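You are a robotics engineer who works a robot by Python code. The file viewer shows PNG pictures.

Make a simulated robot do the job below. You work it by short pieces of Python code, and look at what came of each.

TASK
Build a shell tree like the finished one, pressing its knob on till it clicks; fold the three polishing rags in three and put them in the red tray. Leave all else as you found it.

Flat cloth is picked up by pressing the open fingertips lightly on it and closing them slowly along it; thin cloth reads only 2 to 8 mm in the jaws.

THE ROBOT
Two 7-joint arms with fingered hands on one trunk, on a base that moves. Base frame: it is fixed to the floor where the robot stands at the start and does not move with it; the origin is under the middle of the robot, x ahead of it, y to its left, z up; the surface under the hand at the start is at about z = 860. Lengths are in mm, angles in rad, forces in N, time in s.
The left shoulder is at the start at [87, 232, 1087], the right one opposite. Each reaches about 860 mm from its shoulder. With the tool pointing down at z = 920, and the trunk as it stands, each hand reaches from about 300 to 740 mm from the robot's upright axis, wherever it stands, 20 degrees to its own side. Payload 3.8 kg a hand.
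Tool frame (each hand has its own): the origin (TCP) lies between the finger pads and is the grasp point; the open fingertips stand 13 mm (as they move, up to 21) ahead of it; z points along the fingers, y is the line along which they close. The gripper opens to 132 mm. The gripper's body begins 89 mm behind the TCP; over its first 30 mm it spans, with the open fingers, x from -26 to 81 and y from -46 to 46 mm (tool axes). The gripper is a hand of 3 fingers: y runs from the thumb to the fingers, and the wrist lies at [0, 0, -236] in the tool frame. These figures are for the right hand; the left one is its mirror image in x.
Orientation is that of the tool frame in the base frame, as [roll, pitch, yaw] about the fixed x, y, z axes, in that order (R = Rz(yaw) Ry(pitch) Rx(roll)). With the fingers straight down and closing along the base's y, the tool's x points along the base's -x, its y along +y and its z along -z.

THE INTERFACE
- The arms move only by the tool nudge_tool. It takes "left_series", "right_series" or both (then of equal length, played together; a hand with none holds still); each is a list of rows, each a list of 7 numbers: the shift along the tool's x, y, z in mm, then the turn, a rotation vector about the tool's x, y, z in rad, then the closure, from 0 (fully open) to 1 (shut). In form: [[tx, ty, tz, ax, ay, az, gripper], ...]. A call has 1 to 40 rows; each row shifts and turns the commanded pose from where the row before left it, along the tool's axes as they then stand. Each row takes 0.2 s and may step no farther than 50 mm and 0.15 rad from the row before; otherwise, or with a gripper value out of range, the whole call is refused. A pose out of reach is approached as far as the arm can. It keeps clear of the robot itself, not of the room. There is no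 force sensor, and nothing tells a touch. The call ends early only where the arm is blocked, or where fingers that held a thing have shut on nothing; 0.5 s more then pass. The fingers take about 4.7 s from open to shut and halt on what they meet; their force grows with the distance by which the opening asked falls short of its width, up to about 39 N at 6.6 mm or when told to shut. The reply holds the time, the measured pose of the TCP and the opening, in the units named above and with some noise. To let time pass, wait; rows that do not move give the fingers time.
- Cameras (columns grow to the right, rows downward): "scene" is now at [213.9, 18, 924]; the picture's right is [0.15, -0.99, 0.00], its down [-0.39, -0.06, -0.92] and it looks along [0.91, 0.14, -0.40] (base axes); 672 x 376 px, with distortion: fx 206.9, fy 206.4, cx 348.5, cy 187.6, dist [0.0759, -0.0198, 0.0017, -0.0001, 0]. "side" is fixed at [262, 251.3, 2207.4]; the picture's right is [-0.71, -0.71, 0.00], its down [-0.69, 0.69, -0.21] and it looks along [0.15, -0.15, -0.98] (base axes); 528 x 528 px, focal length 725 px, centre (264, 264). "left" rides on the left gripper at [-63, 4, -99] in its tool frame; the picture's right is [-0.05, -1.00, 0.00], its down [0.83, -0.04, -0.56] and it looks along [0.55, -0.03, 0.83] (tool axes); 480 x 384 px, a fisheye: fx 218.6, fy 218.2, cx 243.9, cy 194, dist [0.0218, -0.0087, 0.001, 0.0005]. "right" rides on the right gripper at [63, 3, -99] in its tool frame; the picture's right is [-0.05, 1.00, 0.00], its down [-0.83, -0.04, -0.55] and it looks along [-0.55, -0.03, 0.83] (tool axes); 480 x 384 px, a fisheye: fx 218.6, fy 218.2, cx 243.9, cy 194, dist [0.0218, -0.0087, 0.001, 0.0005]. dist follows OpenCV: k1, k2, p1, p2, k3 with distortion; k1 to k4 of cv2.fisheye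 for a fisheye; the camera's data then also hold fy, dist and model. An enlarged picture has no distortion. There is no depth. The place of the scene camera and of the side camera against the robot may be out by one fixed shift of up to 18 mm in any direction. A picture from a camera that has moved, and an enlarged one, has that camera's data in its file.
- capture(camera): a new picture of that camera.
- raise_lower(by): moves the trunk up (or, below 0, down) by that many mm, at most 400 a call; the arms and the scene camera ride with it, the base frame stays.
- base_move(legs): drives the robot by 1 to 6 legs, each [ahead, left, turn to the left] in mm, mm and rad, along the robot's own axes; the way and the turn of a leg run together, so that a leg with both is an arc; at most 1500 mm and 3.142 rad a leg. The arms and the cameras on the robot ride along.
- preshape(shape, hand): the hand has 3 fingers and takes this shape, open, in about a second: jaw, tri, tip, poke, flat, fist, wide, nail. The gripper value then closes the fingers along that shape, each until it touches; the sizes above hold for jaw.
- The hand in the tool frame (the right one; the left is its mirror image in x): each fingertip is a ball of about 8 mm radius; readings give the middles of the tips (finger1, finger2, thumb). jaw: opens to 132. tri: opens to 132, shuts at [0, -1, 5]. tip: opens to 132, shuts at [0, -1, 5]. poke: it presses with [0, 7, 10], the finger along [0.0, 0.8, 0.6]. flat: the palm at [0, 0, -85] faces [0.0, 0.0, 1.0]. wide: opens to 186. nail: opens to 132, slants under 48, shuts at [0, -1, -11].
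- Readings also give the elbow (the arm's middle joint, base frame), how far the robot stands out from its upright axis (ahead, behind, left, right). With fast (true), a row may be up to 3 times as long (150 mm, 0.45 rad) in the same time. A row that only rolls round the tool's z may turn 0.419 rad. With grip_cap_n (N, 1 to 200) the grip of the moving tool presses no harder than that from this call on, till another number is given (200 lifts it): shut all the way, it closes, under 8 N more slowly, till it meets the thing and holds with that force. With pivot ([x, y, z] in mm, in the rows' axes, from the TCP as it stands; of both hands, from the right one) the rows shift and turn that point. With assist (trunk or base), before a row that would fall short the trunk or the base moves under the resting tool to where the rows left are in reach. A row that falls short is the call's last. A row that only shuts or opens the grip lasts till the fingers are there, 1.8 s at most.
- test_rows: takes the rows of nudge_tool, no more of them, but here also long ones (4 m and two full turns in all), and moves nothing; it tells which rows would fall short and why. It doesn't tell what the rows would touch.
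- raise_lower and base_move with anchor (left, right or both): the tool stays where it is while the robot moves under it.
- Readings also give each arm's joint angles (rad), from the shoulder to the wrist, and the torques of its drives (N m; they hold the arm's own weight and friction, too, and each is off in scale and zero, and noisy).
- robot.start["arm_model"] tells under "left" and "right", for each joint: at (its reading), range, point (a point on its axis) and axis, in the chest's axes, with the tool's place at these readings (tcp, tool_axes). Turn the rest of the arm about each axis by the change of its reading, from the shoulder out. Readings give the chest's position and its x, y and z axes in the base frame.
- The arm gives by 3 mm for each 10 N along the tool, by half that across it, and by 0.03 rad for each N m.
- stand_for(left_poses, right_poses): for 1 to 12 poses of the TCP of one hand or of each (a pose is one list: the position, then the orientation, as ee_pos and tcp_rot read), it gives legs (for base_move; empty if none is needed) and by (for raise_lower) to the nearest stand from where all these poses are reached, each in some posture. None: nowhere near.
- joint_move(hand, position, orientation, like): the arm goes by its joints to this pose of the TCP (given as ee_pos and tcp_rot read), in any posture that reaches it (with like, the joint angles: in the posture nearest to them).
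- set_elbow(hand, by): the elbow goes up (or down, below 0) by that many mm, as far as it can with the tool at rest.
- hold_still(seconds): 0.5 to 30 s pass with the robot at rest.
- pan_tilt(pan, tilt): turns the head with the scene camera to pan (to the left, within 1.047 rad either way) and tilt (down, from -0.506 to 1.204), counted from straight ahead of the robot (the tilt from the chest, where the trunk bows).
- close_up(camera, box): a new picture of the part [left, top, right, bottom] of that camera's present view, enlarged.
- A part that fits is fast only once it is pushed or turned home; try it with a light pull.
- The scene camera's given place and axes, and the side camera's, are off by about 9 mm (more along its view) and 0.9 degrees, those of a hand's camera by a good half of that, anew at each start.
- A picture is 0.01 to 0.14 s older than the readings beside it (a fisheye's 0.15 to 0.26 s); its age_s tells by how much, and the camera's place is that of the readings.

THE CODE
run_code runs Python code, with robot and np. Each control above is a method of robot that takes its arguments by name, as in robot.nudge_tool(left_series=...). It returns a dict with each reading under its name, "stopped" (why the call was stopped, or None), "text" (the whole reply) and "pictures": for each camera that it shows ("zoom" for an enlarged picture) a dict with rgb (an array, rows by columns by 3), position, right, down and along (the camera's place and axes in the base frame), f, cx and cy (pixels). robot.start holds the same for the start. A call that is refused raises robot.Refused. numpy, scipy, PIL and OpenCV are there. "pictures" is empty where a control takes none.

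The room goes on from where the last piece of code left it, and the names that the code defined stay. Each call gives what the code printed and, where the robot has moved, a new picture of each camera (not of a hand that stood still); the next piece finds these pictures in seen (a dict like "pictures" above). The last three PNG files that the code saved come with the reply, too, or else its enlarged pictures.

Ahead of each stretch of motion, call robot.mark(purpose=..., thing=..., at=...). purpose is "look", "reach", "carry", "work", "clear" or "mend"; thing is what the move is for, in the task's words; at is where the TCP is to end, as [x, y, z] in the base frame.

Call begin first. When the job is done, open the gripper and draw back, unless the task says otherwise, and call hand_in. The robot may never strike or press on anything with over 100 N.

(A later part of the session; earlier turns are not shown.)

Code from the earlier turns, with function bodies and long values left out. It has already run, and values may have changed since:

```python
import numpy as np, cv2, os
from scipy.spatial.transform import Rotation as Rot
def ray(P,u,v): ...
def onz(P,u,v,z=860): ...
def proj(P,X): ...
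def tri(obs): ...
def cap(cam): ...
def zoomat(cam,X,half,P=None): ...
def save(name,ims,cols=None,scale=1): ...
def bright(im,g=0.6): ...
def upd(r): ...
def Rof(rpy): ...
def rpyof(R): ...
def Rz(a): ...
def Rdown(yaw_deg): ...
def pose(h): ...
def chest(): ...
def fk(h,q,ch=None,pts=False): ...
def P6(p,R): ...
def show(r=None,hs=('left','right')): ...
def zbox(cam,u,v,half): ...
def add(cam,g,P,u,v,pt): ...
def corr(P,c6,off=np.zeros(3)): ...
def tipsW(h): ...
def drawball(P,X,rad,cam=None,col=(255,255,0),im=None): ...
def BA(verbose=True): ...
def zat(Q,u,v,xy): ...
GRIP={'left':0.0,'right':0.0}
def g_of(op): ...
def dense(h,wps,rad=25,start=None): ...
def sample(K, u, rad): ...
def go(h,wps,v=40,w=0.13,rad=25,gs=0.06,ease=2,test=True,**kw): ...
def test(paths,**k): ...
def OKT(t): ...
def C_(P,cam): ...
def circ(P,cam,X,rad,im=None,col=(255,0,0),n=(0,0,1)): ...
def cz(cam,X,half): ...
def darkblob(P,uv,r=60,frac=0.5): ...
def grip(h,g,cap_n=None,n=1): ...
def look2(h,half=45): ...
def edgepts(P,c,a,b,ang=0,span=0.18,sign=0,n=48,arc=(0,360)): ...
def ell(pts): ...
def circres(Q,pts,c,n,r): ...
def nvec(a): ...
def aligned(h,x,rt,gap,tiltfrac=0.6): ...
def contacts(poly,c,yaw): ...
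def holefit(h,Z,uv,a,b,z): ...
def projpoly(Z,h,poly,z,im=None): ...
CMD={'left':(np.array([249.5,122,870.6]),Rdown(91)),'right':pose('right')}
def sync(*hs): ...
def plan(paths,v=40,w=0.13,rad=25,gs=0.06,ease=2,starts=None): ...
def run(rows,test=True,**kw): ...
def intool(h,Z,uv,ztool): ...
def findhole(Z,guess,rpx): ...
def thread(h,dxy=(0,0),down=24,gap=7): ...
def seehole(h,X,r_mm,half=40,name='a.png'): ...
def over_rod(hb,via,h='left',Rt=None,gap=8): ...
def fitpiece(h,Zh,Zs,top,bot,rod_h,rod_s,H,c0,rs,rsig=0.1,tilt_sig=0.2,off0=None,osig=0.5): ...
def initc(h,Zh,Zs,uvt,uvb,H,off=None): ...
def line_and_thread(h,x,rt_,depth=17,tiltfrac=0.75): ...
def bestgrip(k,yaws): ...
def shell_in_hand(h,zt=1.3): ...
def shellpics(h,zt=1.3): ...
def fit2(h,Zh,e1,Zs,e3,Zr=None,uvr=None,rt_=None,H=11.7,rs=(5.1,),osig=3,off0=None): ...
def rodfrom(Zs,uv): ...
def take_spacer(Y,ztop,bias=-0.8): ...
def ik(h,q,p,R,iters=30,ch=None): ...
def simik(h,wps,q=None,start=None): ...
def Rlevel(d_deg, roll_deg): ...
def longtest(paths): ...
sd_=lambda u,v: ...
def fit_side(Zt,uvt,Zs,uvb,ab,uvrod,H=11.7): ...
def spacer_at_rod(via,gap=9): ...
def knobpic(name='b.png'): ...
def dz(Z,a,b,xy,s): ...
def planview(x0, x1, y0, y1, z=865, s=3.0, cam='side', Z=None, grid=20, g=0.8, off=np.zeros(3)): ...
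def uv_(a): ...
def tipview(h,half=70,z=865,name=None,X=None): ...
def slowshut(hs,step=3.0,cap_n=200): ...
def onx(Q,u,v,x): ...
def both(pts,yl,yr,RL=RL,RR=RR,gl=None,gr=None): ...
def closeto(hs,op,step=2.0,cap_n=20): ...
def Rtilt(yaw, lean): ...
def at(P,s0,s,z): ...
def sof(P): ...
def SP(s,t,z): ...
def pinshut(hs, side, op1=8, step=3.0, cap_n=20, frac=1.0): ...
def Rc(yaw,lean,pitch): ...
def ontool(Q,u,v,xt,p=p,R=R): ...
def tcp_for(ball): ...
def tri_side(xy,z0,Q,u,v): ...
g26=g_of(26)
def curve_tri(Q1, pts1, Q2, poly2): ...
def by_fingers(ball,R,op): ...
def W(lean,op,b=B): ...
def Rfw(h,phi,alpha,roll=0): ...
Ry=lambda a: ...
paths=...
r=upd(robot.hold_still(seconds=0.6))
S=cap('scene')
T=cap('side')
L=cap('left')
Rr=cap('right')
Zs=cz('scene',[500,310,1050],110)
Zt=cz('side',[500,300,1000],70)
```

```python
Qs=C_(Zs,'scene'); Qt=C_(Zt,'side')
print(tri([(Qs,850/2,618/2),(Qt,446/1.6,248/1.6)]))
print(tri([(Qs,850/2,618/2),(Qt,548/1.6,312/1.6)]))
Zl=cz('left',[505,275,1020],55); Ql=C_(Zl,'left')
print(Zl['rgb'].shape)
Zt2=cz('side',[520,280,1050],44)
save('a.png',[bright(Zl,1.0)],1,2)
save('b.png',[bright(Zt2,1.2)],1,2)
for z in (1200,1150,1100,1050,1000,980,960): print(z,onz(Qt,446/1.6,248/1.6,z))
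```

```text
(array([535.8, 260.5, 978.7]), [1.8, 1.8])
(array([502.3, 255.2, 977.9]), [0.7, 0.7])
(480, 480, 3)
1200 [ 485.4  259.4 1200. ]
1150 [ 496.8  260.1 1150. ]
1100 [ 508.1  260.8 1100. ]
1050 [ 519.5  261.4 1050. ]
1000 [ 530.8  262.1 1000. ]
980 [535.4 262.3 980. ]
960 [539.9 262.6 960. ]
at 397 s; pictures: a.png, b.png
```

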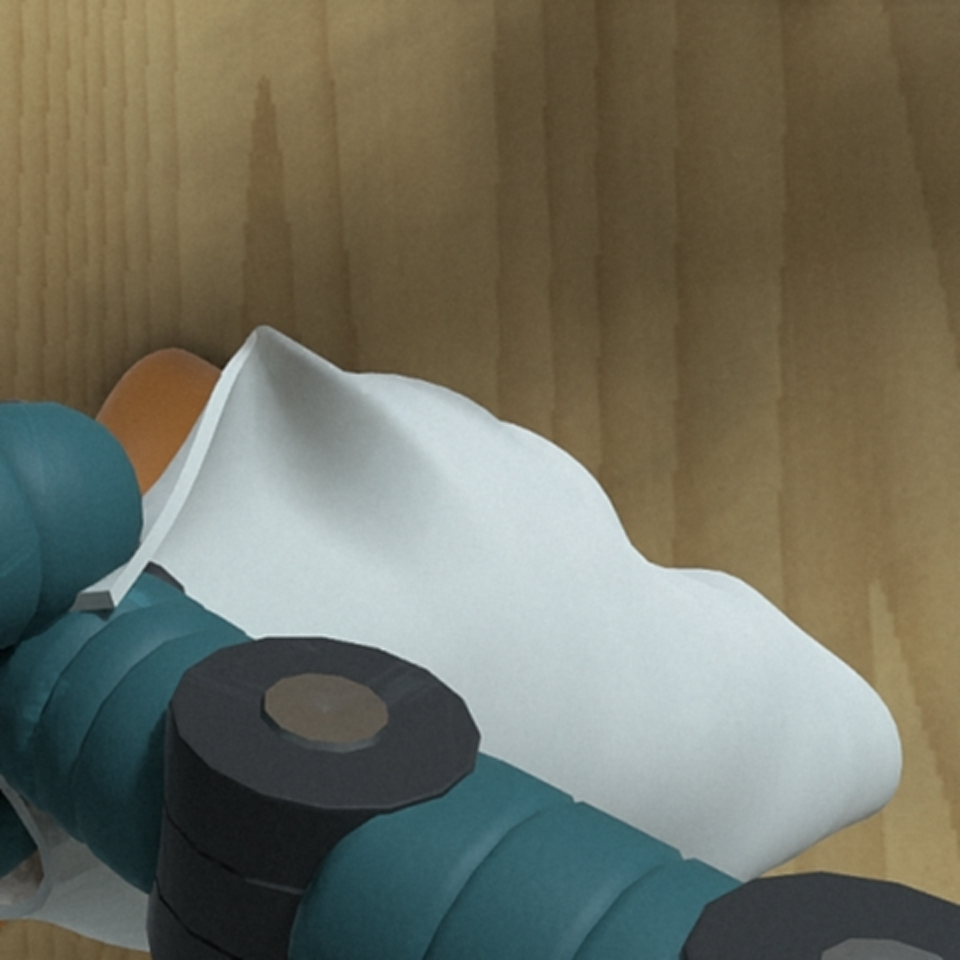

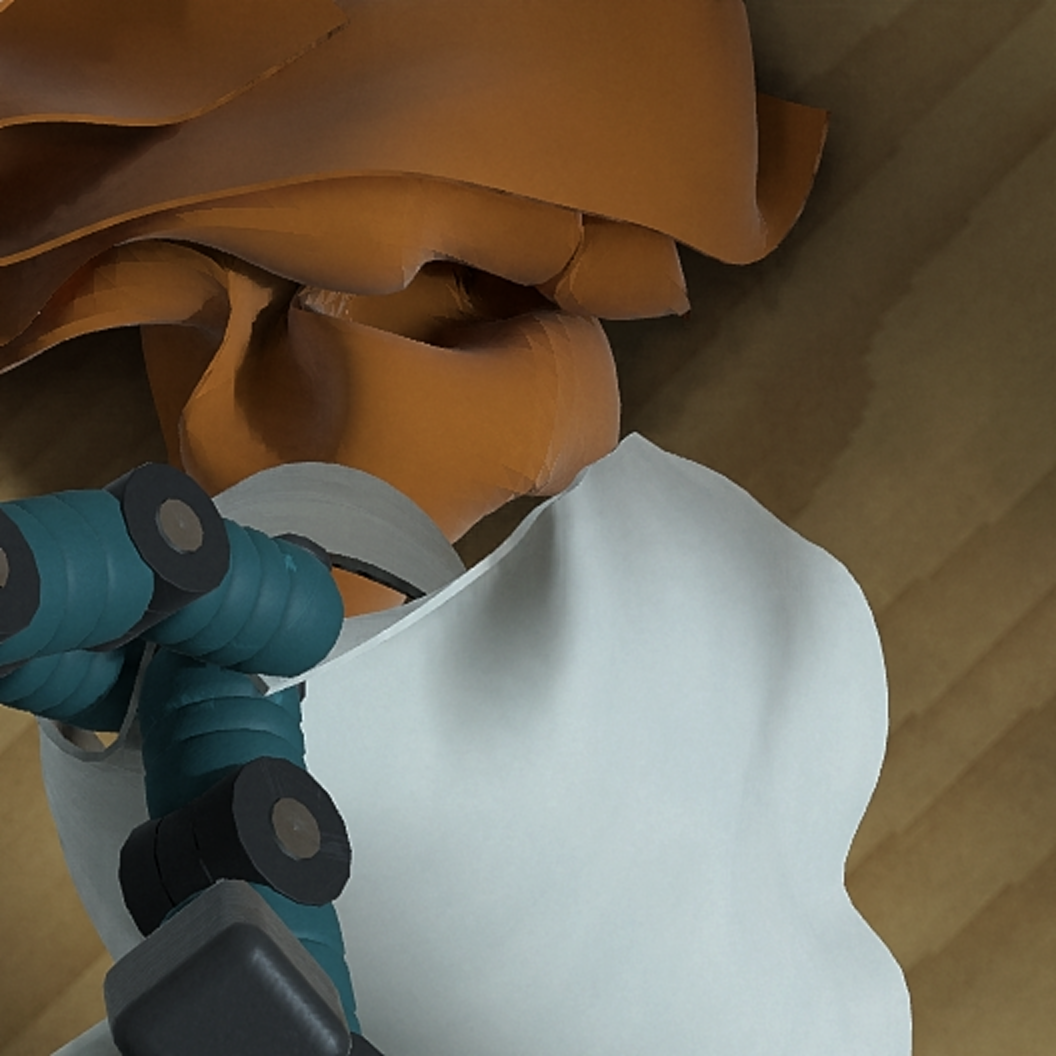

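```python
am=robot.start['arm_model']
print(am['right'].keys() if isinstance(am['right'],dict) else type(am['right']))
try:
    print([j['range'] for j in am['right']['joints']]); print([j['range'] for j in am['left']['joints']])
except Exception as e: print(am['right'])
RL=CMD['left'][1]; print(CMD['left'][0])
for dz in (-25,-40,-55):
  for P in ([400,320,1260],[370,330,1290]):
    print(dz,P); longtest({'left':[(np.array(P,float),Rz(np.radians(dz))@RL,1.0)]})
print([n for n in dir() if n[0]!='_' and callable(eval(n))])
```

```text
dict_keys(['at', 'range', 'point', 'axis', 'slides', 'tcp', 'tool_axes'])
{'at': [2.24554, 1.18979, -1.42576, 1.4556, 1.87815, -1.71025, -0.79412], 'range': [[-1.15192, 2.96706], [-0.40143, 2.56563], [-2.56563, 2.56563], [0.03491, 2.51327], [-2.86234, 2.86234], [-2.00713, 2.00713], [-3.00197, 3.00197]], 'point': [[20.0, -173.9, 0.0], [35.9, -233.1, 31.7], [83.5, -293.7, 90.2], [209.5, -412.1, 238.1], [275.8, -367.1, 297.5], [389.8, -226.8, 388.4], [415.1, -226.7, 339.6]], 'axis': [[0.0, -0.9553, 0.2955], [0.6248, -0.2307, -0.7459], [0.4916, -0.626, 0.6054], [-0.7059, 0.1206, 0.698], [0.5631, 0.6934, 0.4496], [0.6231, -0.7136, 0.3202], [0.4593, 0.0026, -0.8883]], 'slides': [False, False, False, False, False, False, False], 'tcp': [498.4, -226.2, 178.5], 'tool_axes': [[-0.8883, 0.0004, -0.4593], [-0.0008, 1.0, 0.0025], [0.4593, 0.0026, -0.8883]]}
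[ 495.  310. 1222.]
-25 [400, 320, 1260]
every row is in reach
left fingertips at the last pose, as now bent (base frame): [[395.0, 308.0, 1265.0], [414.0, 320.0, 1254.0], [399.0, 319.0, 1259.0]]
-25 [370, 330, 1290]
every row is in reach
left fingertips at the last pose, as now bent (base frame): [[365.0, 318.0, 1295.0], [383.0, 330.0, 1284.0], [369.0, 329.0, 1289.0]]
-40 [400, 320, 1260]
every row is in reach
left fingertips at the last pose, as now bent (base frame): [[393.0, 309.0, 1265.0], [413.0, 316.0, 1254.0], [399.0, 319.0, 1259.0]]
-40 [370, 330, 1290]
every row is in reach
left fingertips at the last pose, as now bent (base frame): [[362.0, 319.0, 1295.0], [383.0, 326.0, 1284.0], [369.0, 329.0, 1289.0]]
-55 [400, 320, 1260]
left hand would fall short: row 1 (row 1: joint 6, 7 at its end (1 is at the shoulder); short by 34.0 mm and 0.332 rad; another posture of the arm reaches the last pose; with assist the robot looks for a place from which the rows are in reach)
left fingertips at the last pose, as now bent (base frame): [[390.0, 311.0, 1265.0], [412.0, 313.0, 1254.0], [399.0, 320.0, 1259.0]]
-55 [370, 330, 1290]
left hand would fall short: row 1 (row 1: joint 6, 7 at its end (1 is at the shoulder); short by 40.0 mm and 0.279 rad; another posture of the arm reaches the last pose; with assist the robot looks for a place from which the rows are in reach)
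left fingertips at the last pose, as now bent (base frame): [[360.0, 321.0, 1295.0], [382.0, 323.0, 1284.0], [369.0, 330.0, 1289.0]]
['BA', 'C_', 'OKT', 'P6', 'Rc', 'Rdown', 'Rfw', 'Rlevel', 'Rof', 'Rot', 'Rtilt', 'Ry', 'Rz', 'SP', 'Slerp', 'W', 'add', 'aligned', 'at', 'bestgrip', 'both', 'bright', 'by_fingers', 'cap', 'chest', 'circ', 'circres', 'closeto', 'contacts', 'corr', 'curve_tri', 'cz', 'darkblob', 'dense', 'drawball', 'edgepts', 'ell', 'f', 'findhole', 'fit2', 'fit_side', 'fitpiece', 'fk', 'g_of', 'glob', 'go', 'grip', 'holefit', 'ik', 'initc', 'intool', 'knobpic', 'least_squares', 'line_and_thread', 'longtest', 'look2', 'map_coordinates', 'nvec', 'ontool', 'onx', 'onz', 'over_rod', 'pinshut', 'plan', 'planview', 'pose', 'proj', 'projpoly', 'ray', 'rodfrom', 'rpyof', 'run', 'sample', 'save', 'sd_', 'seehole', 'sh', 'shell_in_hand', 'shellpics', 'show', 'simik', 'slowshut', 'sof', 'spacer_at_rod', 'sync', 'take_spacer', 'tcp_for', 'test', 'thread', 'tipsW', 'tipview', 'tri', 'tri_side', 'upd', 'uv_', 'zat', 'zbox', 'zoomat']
at 397 s; pictures: scene, side
```

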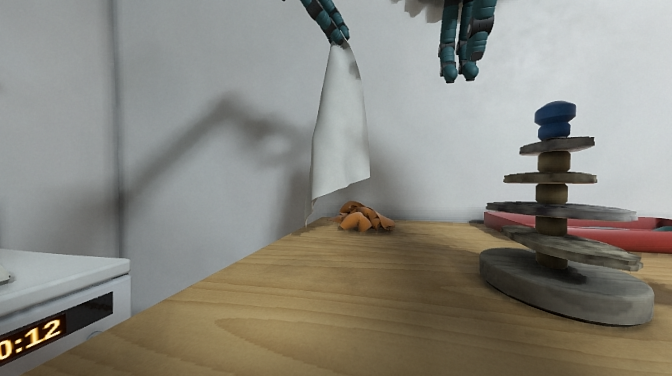

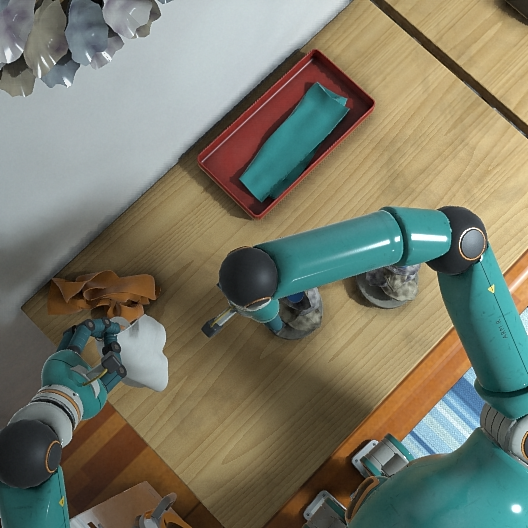

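```python
A=CMD['left'][0]; E=np.array([535,262,982.]); 
for P in ([400,330,1300],[370,330,1330]):
    P=np.array(P,float); E2=P+Rz(np.radians(-40))@(E-A); print('A',P,'E',E2)
    longtest({'left':[(P,Rz(np.radians(-40))@RL,1.0)]})
    for phi in (105,120,135):
        for al in (10,25,40):
            R=Rfw('right',phi,al); print(phi,al,'wrist',E2-236*R[:,2],end=' ')
            K=dense('right',[(E2-60*R[:,2],R,0.6),(E2+12*R[:,2],R,0.6)],start=CMD['right'])
            rows=[[float(v) for v in a[1].T@(b[0]-a[0])]+[float(v) for v in Rot.from_matrix(a[1].T@b[1]).as_rotvec()]+[float(b[2])] for a,b in zip(K,K[1:])]
            print(robot.test_rows(right_series=rows)['text'].split('\n')[0][:200])
```

```text
A [ 400.  330. 1300.] E [ 399.8  267.5 1060. ]
left hand would fall short: row 1 (row 1: joint 6, 7 at its end (1 is at the shoulder); short by 12.0 mm and 0.07 rad; another posture of the arm reaches the last pose; with assist the robot looks for a place from which the rows are in reach)
left fingertips at the last pose, as now bent (base frame): [[392.0, 319.0, 1304.0], [413.0, 326.0, 1294.0], [399.0, 329.0, 1299.0]]
105 10 wrist [ 459.9   43.  1101. ] every row is in reach
105 25 wrist [ 455.1   60.9 1159.7] every row is in reach
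105 40 wrist [ 446.6   92.9 1211.7] every row is in reach
120 10 wrist [ 516.    66.2 1101. ] every row is in reach
120 25 wrist [ 506.7   82.3 1159.7] every row is in reach
120 40 wrist [ 490.2  111.  1211.7] every row is in reach
135 10 wrist [ 564.1  103.2 1101. ] right hand would fall short: row 1 (row 1: joint 5, 6 at its end (1 is at the shoulder); short by 4.0 mm and 0.052 rad; another posture of the arm reaches the last pose; with assist the robot looks fo
135 25 wrist [ 551.   116.3 1159.7] every row is in reach
135 40 wrist [ 527.6  139.7 1211.7] every row is in reach
A [ 370.  330. 1330.] E [ 369.8  267.5 1090. ]
left hand would fall short: row 1 (row 1: joint 6, 7 at its end (1 is at the shoulder); short by 10.0 mm and 0.052 rad; another posture of the arm reaches the last pose; with assist the robot looks for a place from which the rows are in reach)
left fingertips at the last pose, as now bent (base frame): [[363.0, 319.0, 1335.0], [383.0, 326.0, 1324.0], [369.0, 329.0, 1329.0]]
105 10 wrist [ 429.9   43.  1131. ] every row is in reach
105 25 wrist [ 425.1   60.9 1189.7] every row is in reach
105 40 wrist [ 416.6   92.9 1241.7] every row is in reach
120 10 wrist [ 486.    66.2 1131. ] every row is in reach
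120 25 wrist [ 476.7   82.3 1189.7] every row is in reach
120 40 wrist [ 460.2  111.  1241.7] every row is in reach
135 10 wrist [ 534.1  103.2 1131. ] every row is in reach
135 25 wrist [ 521.   116.3 1189.7] every row is in reach
135 40 wrist [ 497.6  139.7 1241.7] every row is in reach
at 397 s; pictures: scene, side
```

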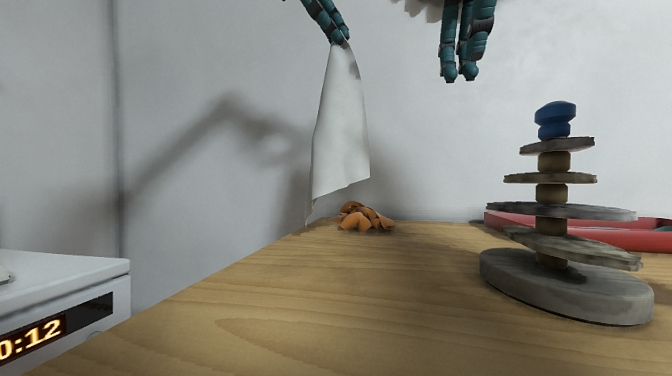

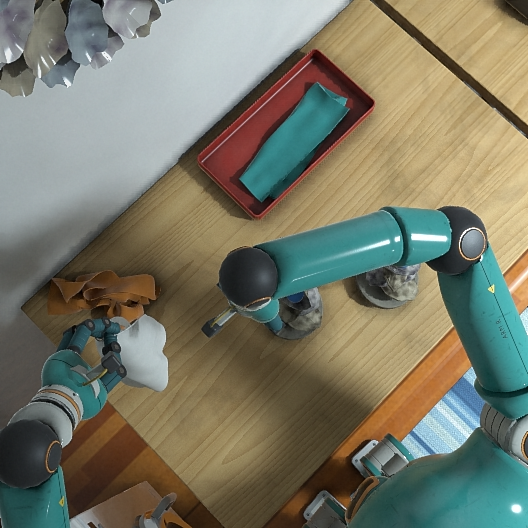

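```python
PA=np.array([380,350,1310.]); RA=Rz(np.radians(-33))@RL
E2=PA+Rz(np.radians(-33))@(E-A); print(E2)
RE=Rfw('right',125,22); pre=E2-80*RE[:,2]+np.array([0,0,8])
paths={'left':[(PA,RA,1.0)],'right':[(pre,RE,g_of(62))]}
longtest(paths); simik('right',paths['right']); simik('left',paths['left'])
robot.mark(purpose='reach',thing='second corner of the white polishing rag',at=[float(v) for v in E2])
r=run(plan(paths,v=16,w=0.11,gs=0.04),grip_cap_n=15); show(r)
robot.hold_still(seconds=0.6)
Zs=cz('scene',E2+[0,20,20],100); Zt=cz('side',E2+[0,10,0],50); Zr=cz('right',E2,70)
save('a.png',[bright(Zs,0.9)],1,2); save('b.png',[bright(Zt,1.1)],1,2); save('c.png',[bright(Zr,1.0)],1,2)
```

```text
[ 387.4  288.  1070. ]
every row is in reach
left fingertips at the last pose, as now bent (base frame): [[374.0, 338.0, 1314.0], [393.0, 348.0, 1304.0], [379.0, 349.0, 1309.0]]
right fingertips at the last pose, as now bent (base frame): [[441.0, 246.0, 1118.0], [446.0, 239.0, 1095.0], [409.0, 217.0, 1107.0]]
   [1.96, 0.68, -0.82, 0.87, 2.49, -1.74, 0.33] err 0.000 elbow [ 303.7  -80.8 1099.1]
   [2.51, 1.09, -0.98, 0.96, -0.81, 1.96, -2.96] err 0.000 elbow [ 215.   582.  1264.5]
stopped: None t 399.7
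left [ 379.9  349.5 1310.3] yaw -143.7 tilt 40.4 open 0.0 tips [[-12.2, 3.7, 4.9], [11.9, 8.5, 5.6], [0.2, -1.8, 0.7]] q [2.543, 1.1, -1.052, 0.951, -0.763, 1.943, -2.986] elbow [211.0, 582.9, 1269.1]
right [ 429.3  226.5 1108.8] yaw -54.4 tilt 67.9 open 60.9 tips [[12.4, 39.5, 7.0], [-11.7, 38.6, 6.1], [-0.1, -39.6, 3.9]] q [1.993, 0.714, -0.915, 0.887, 2.569, -1.71, 0.293] elbow [302.1, -87.0, 1108.1]
base [-102.7, 208.2, 0.001] chest [-62.4, 208.1, 1073.4]
at 400 s; pictures: scene, right, left, side, a.png, b.png, c.png
```

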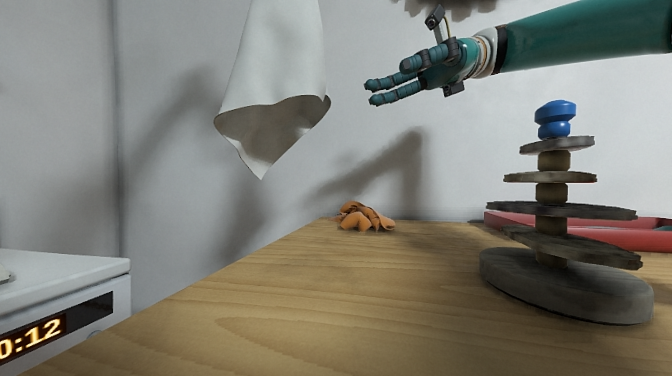

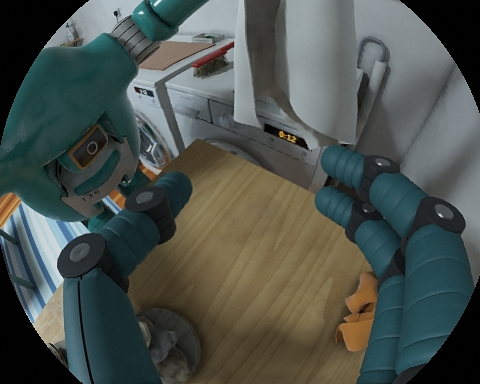

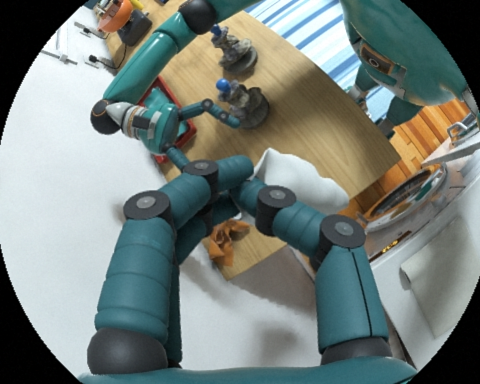

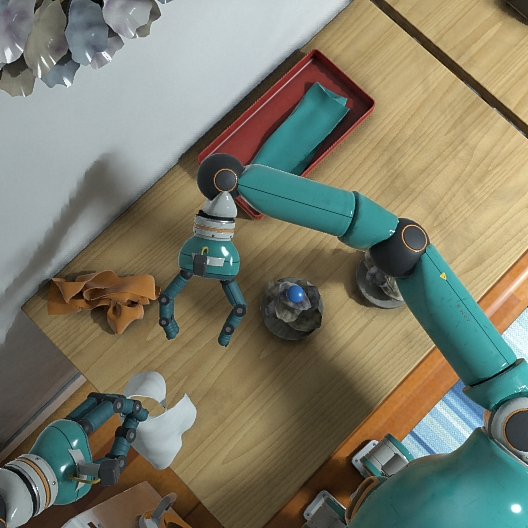

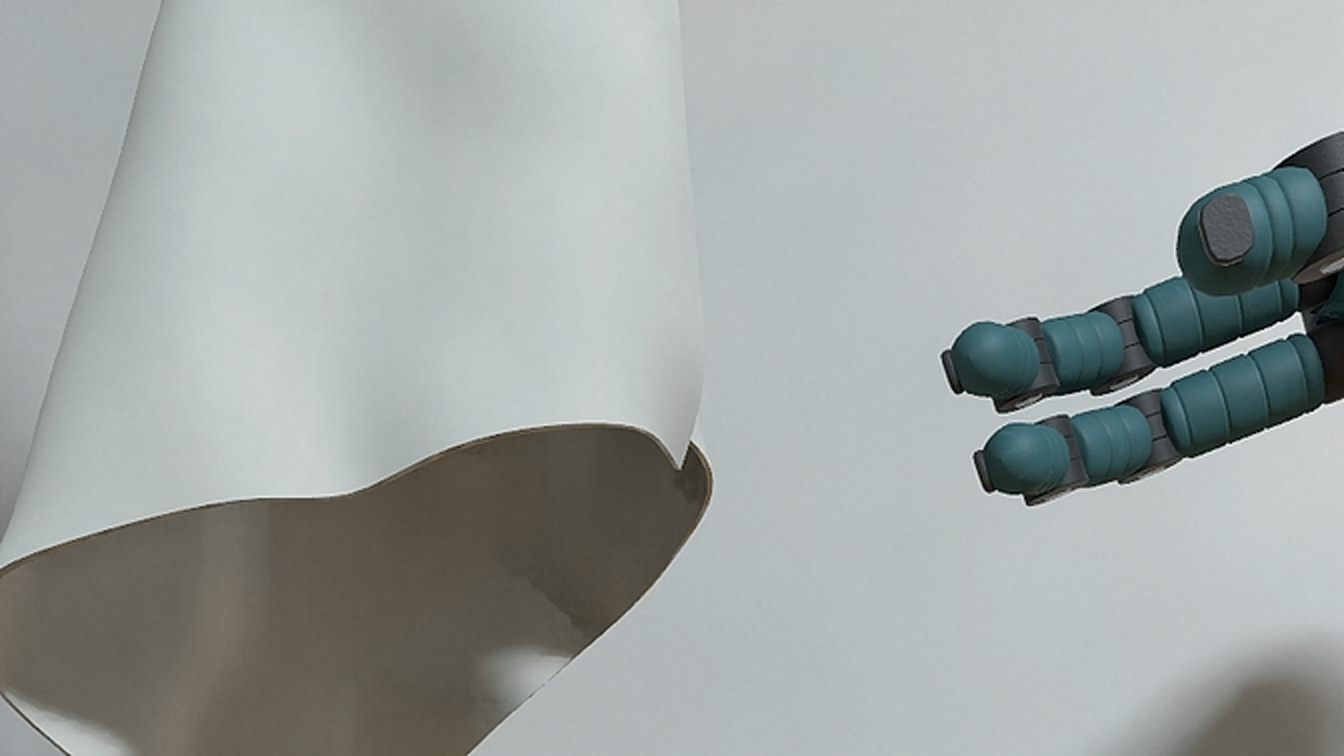

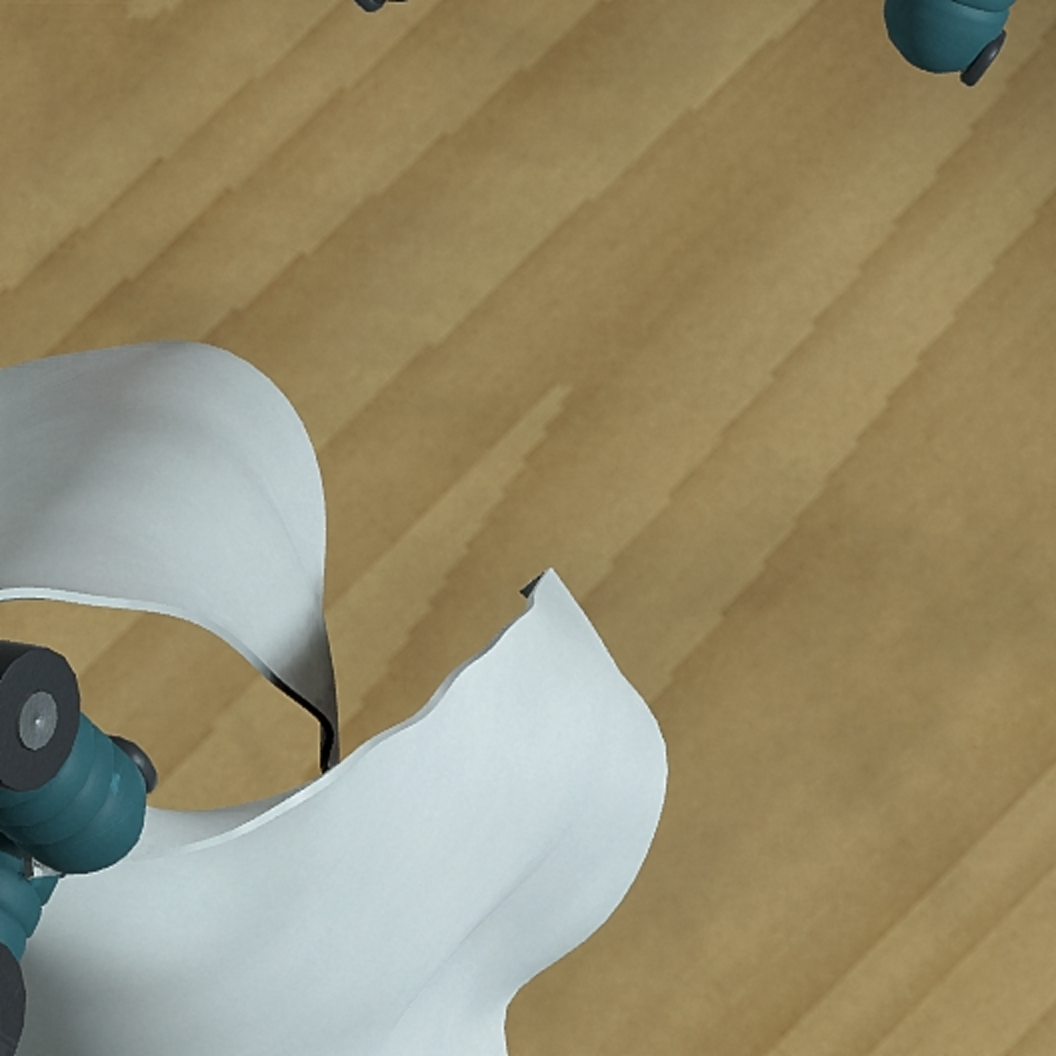

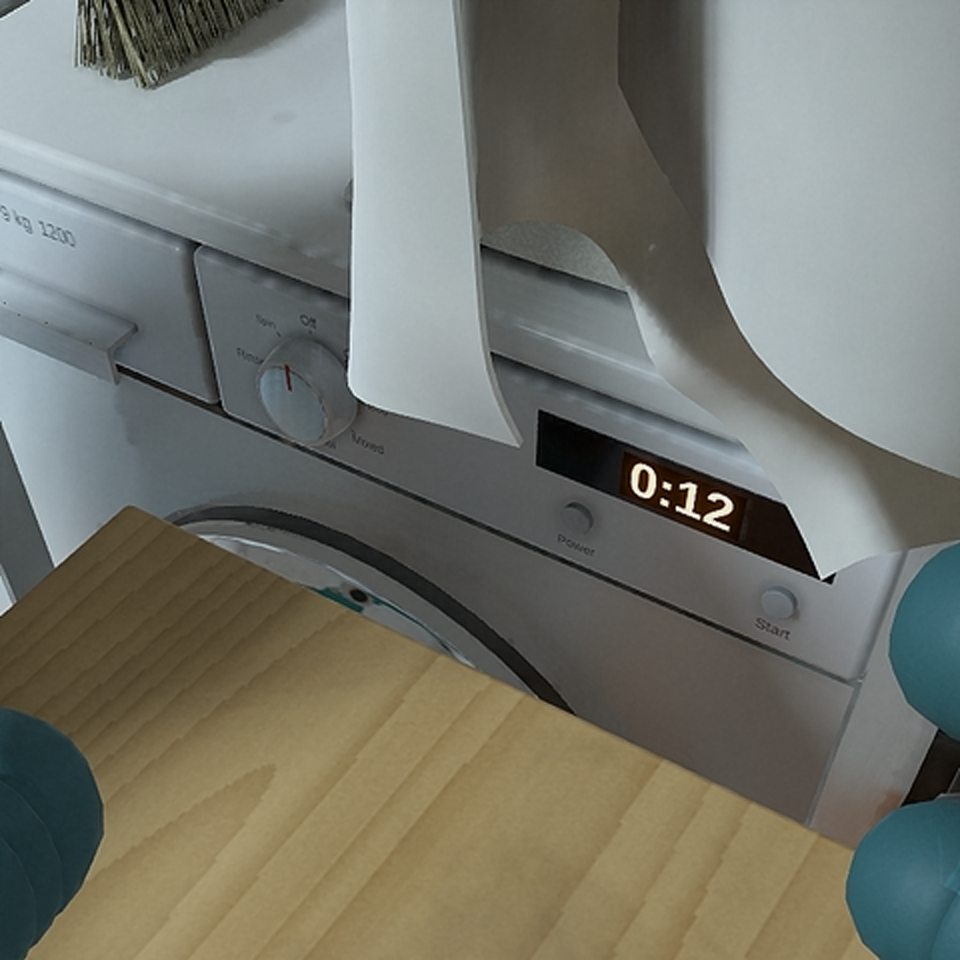

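```python
Qs=C_(Zs,'scene'); Qt=C_(Zt,'side'); Qr=C_(Zr,'right')
Ec,res=tri([(Qs,680/2,470/2),(Qt,523/2,595/2),(Qr,520/2,445/2)]); print(Ec,res)
print(tri([(Qs,680/2,470/2),(Qr,520/2,445/2)]), tri([(Qt,523/2,595/2),(Qr,520/2,445/2)]))
# edge 2 (right cam) and bottom hem
e2=[(500,400),(488,340),(480,260),(470,130),(462,10)]
hem=[(470,428),(420,413),(375,403),(350,388)]
def near(Q1,uv,Q2,poly):
    o,d=ray(Q1,uv[0]/2,uv[1]/2); best=None
    pts=np.concatenate([np.linspace(a,b,30) for a,b in zip(poly,poly[1:])])
    for p in pts:
        X,rs=tri([(Q1,uv[0]/2,uv[1]/2),(Q2,p[0]/2,p[1]/2)])
        if best is None or rs[0]<best[1][0]: best=(X,rs)
    return best
for uv in e2: print('edge',near(Qr,uv,Qs,[(682,468),(695,425),(703,380),(700,270),(690,150),(680,0)]))
for uv in hem: print('hem',near(Qr,uv,Qs,[(680,470),(662,440),(635,426),(590,423),(520,428),(450,447),(350,494)]))
for uv in [(549,570),(600,640),(660,730),(660,830),(610,920),(510,1000),(335,770),(322,480),(200,345)]: print(uv,onz(Qt,uv[0]/2,uv[1]/2,1075))
print(tipsW('right'))
Zm=cz('scene',[287,-98,1060],120) if False else None
Zq=cz('side',[300,-60,1000],70); save('a.png',[bright(Zq,0.9)],1,1.5)
```

```text
[ 383.1  304.9 1069.9] [1.6, 2.1, 2.2]
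(array([ 385.7,  304.6, 1071.1]), [0.8, 0.8]) (array([ 382.6,  306. , 1069.5]), [1.9, 1.9])
edge (array([ 384.9,  300.2, 1082.1]), [0.0, 0.0])
edge (array([ 383.5,  299.2, 1091.2]), [0.0, 0.0])
edge (array([ 382.3,  299.2, 1101.7]), [0.0, 0.0])
edge (array([ 380.6,  299.9, 1116.3]), [0.1, 0.1])
edge (array([ 379.2,  300.6, 1128. ]), [0.1, 0.1])
hem (array([ 377.4,  304.4, 1071.8]), [0.0, 0.0])
hem (array([ 368.4,  304.8, 1070.5]), [0.0, 0.0])
hem (array([ 359.4,  305.9, 1068.1]), [0.0, 0.0])
hem (array([ 351.8,  309.5, 1065.6]), [0.0, 0.0])
(549, 570) [ 380.3  299.5 1075. ]
(600, 640) [ 367.9  301.2 1075. ]
(660, 730) [ 352.6  303.9 1075. ]
(660, 830) [ 342.4  313.6 1075. ]
(610, 920) [ 338.3  327.4 1075. ]
(510, 1000) [ 340.4  345.3 1075. ]
(335, 770) [ 381.5  340.9 1075. ]
(322, 480) [ 412.9  313.9 1075. ]
(200, 345) [ 439.6  313.2 1075. ]
[array([ 455.3,  258.2, 1117.8]), array([ 460.3,  249.7, 1095.8]), array([ 394.8,  206.8, 1107.1])]
at 403 s; pictures: a.png
```

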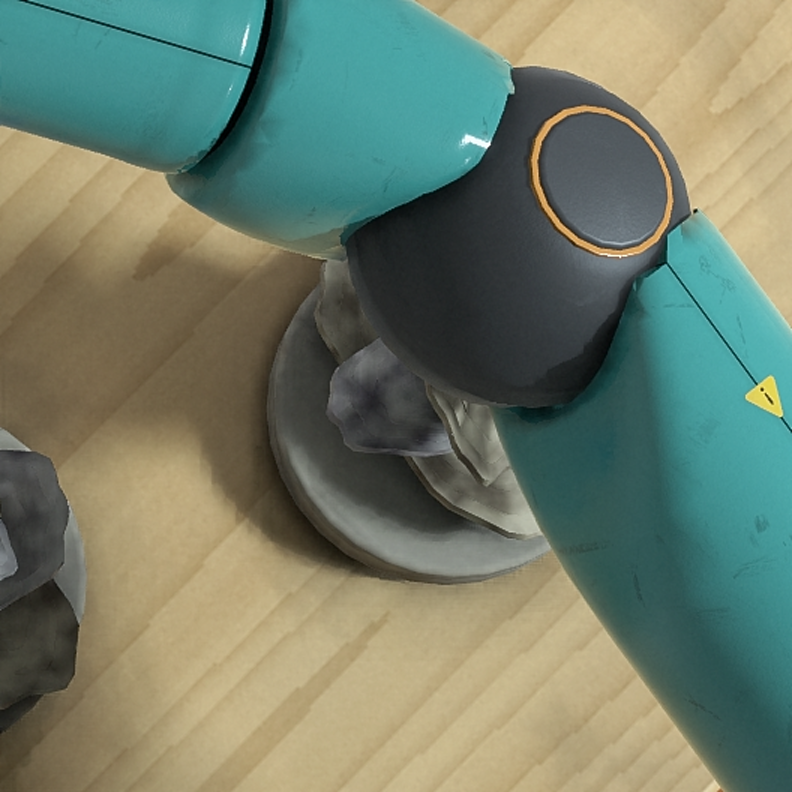

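```python
robot.mark(purpose='reach',thing='second corner of the white polishing rag',at=[369,299,1088])
r=upd(robot.set_elbow(hand='right',by=55)); show(r,('right',))
RE=Rfw('right',137,20); Pb=np.array([366,302.5,1086.]); PE=Pb-5*RE[:,2]
wps=[(PE-42*RE[:,2]+np.array([2,2,0]),RE,g_of(42)),(PE,RE,g_of(38))]
longtest({'right':wps}); simik('right',wps)
```

```text
stopped: None t 403.8
right [ 429.4  226.7 1108.4] yaw -54.4 tilt 67.7 open 60.9 tips [[12.4, 39.5, 7.0], [-11.7, 38.6, 6.1], [-0.1, -39.6, 3.9]] q [2.112, 0.773, -1.241, 0.888, 2.82, -1.653, 0.169] elbow [297.1, -93.1, 1139.1]
base [-102.7, 208.2, 0.001] chest [-62.2, 208.1, 1073.1]
every row is in reach
right fingertips at the last pose, as now bent (base frame): [[388.0, 334.0, 1097.0], [394.0, 329.0, 1075.0], [339.0, 272.0, 1087.0]]
   [2.14, 0.55, -1.22, 0.68, 2.83, -1.83, 0.1] err 0.000 elbow [ 305.5  -20.4 1130.6]
   [2.09, 0.61, -1.21, 0.94, 2.82, -1.64, 0.14] err 0.000 elbow [ 306.2  -42.8 1121.5]
at 404 s; pictures: scene, side
```

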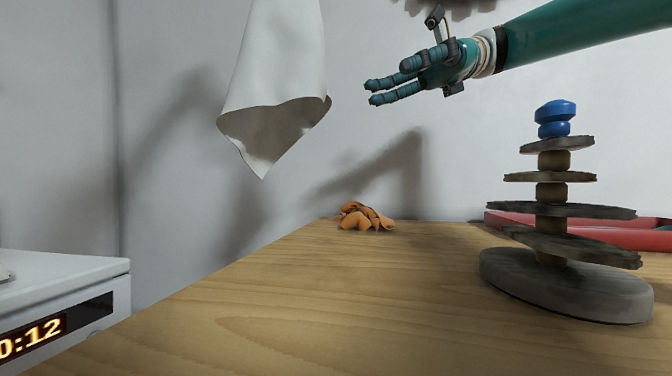

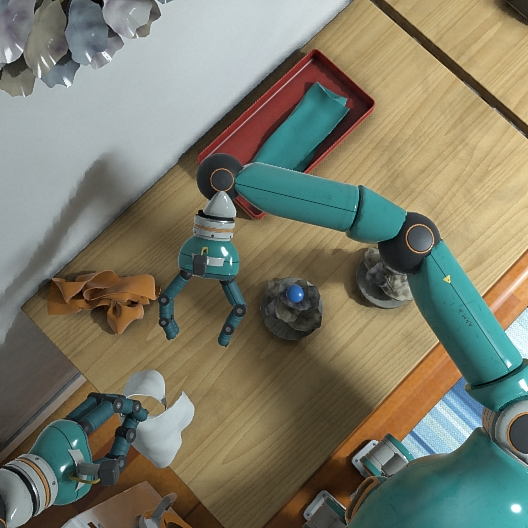

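```python
r=go('right',wps,v=14,w=0.08,rad=15,gs=0.04); show(r,('right',)); print(tipsW('right'))
Zs=cz('scene',Pb,55); Zt=cz('side',Pb,44); Zr=cz('right',Pb,75)
save('a.png',[bright(Zs,0.9)],1,2); save('b.png',[bright(Zt,1.1)],1,1.7); save('c.png',[bright(Zr,0.9)],1,2)
```

```text
stopped: None t 406.2
right [ 368.3  298.7 1087.8] yaw -43.2 tilt 69.8 open 38.4 tips [[12.0, 27.0, 6.6], [-11.4, 26.8, 6.1], [0.2, -27.9, 4.4]] q [1.972, 0.541, -0.899, 0.942, 2.56, -1.703, 0.279] elbow [309.2, -34.9, 1087.0]
base [-102.7, 208.2, 0.001] chest [-62.6, 208.0, 1074.3]
[array([ 379.2,  325.5, 1096.7]), array([ 385.3,  319.5, 1075. ]), array([ 346.2,  281.2, 1086.5])]
at 406 s; pictures: scene, right, side, a.png, b.png, c.png
```

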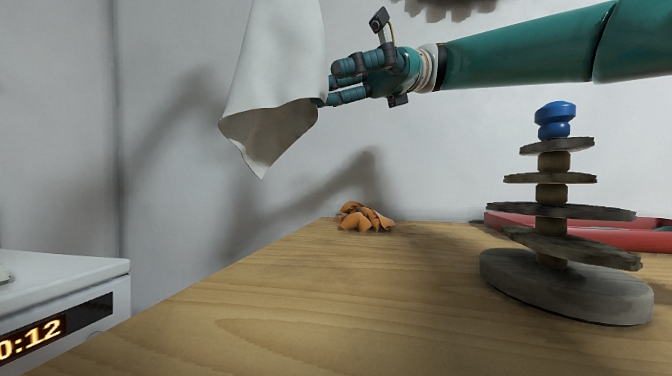

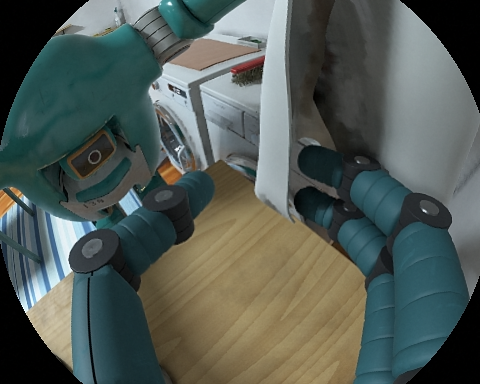

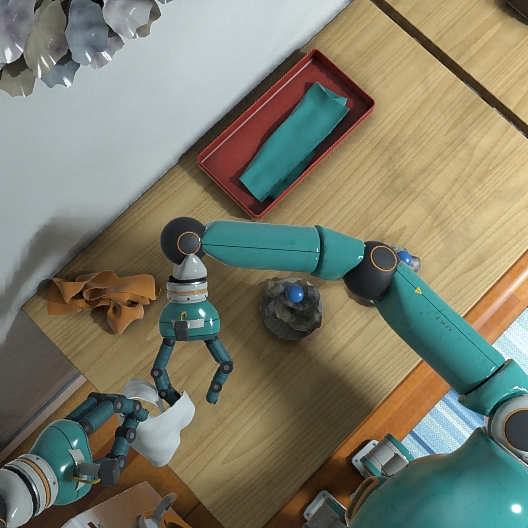

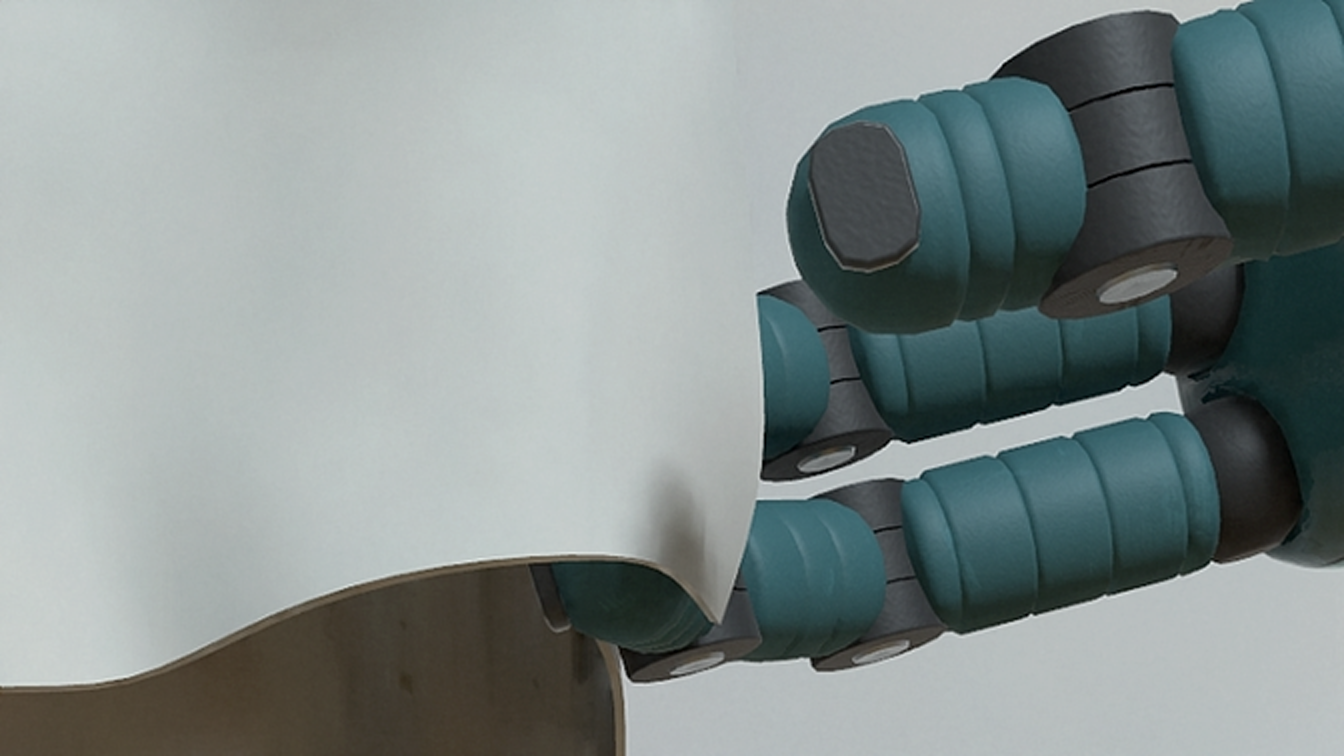

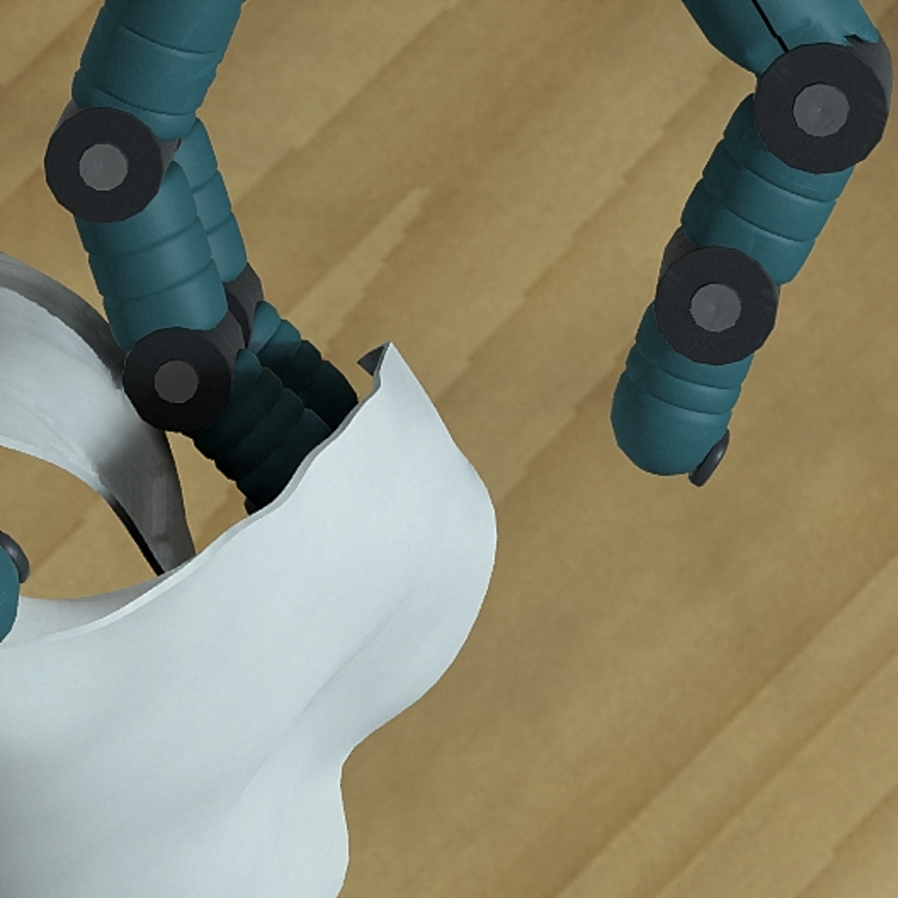

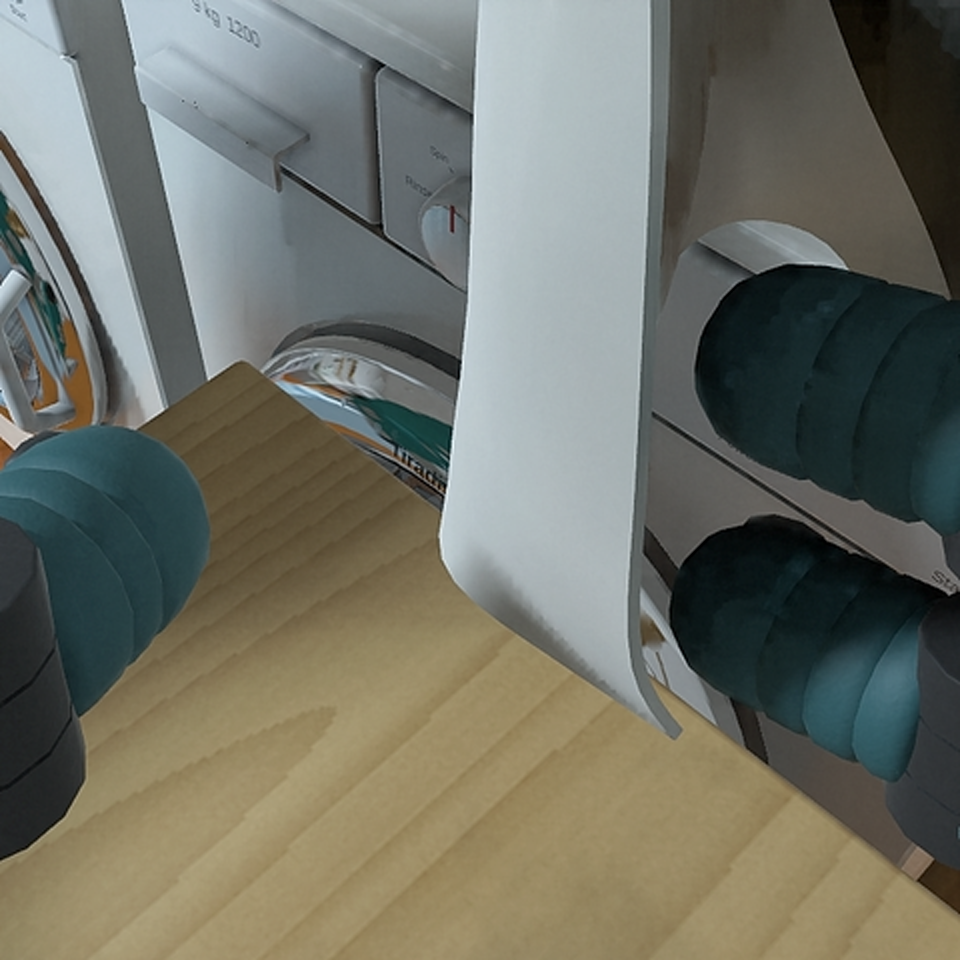

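```python
rows={'right':[[0,0,0.5,0,0,0,float(g)] for g in np.linspace(GRIP['right'],1,8)[1:]]+[[0,0,0,0,0,0,1.0]]}
r=run(rows,test=False,grip_cap_n=20); show(r,('right',))
Zs=cz('scene',Pb,55); Zt=cz('side',Pb,44); Zr=cz('right',Pb,75)
save('a.png',[bright(Zs,0.9)],1,1.5); save('b.png',[bright(Zt,1.1),bright(Zr,0.9)],2,1.7)
```

```text
stopped: None t 410.0
right [ 366.2  301.1 1087.5] yaw -43.1 tilt 69.8 open 4.1 tips [[11.4, 6.0, 3.9], [-12.5, 5.2, 2.8], [-0.1, -5.0, 1.0]] q [1.969, 0.539, -0.897, 0.955, 2.559, -1.695, 0.283] elbow [309.0, -35.2, 1086.1]
base [-102.7, 208.2, 0.001] chest [-62.5, 208.0, 1074.3]
at 410 s; pictures: scene, right, side, a.png, b.png
```

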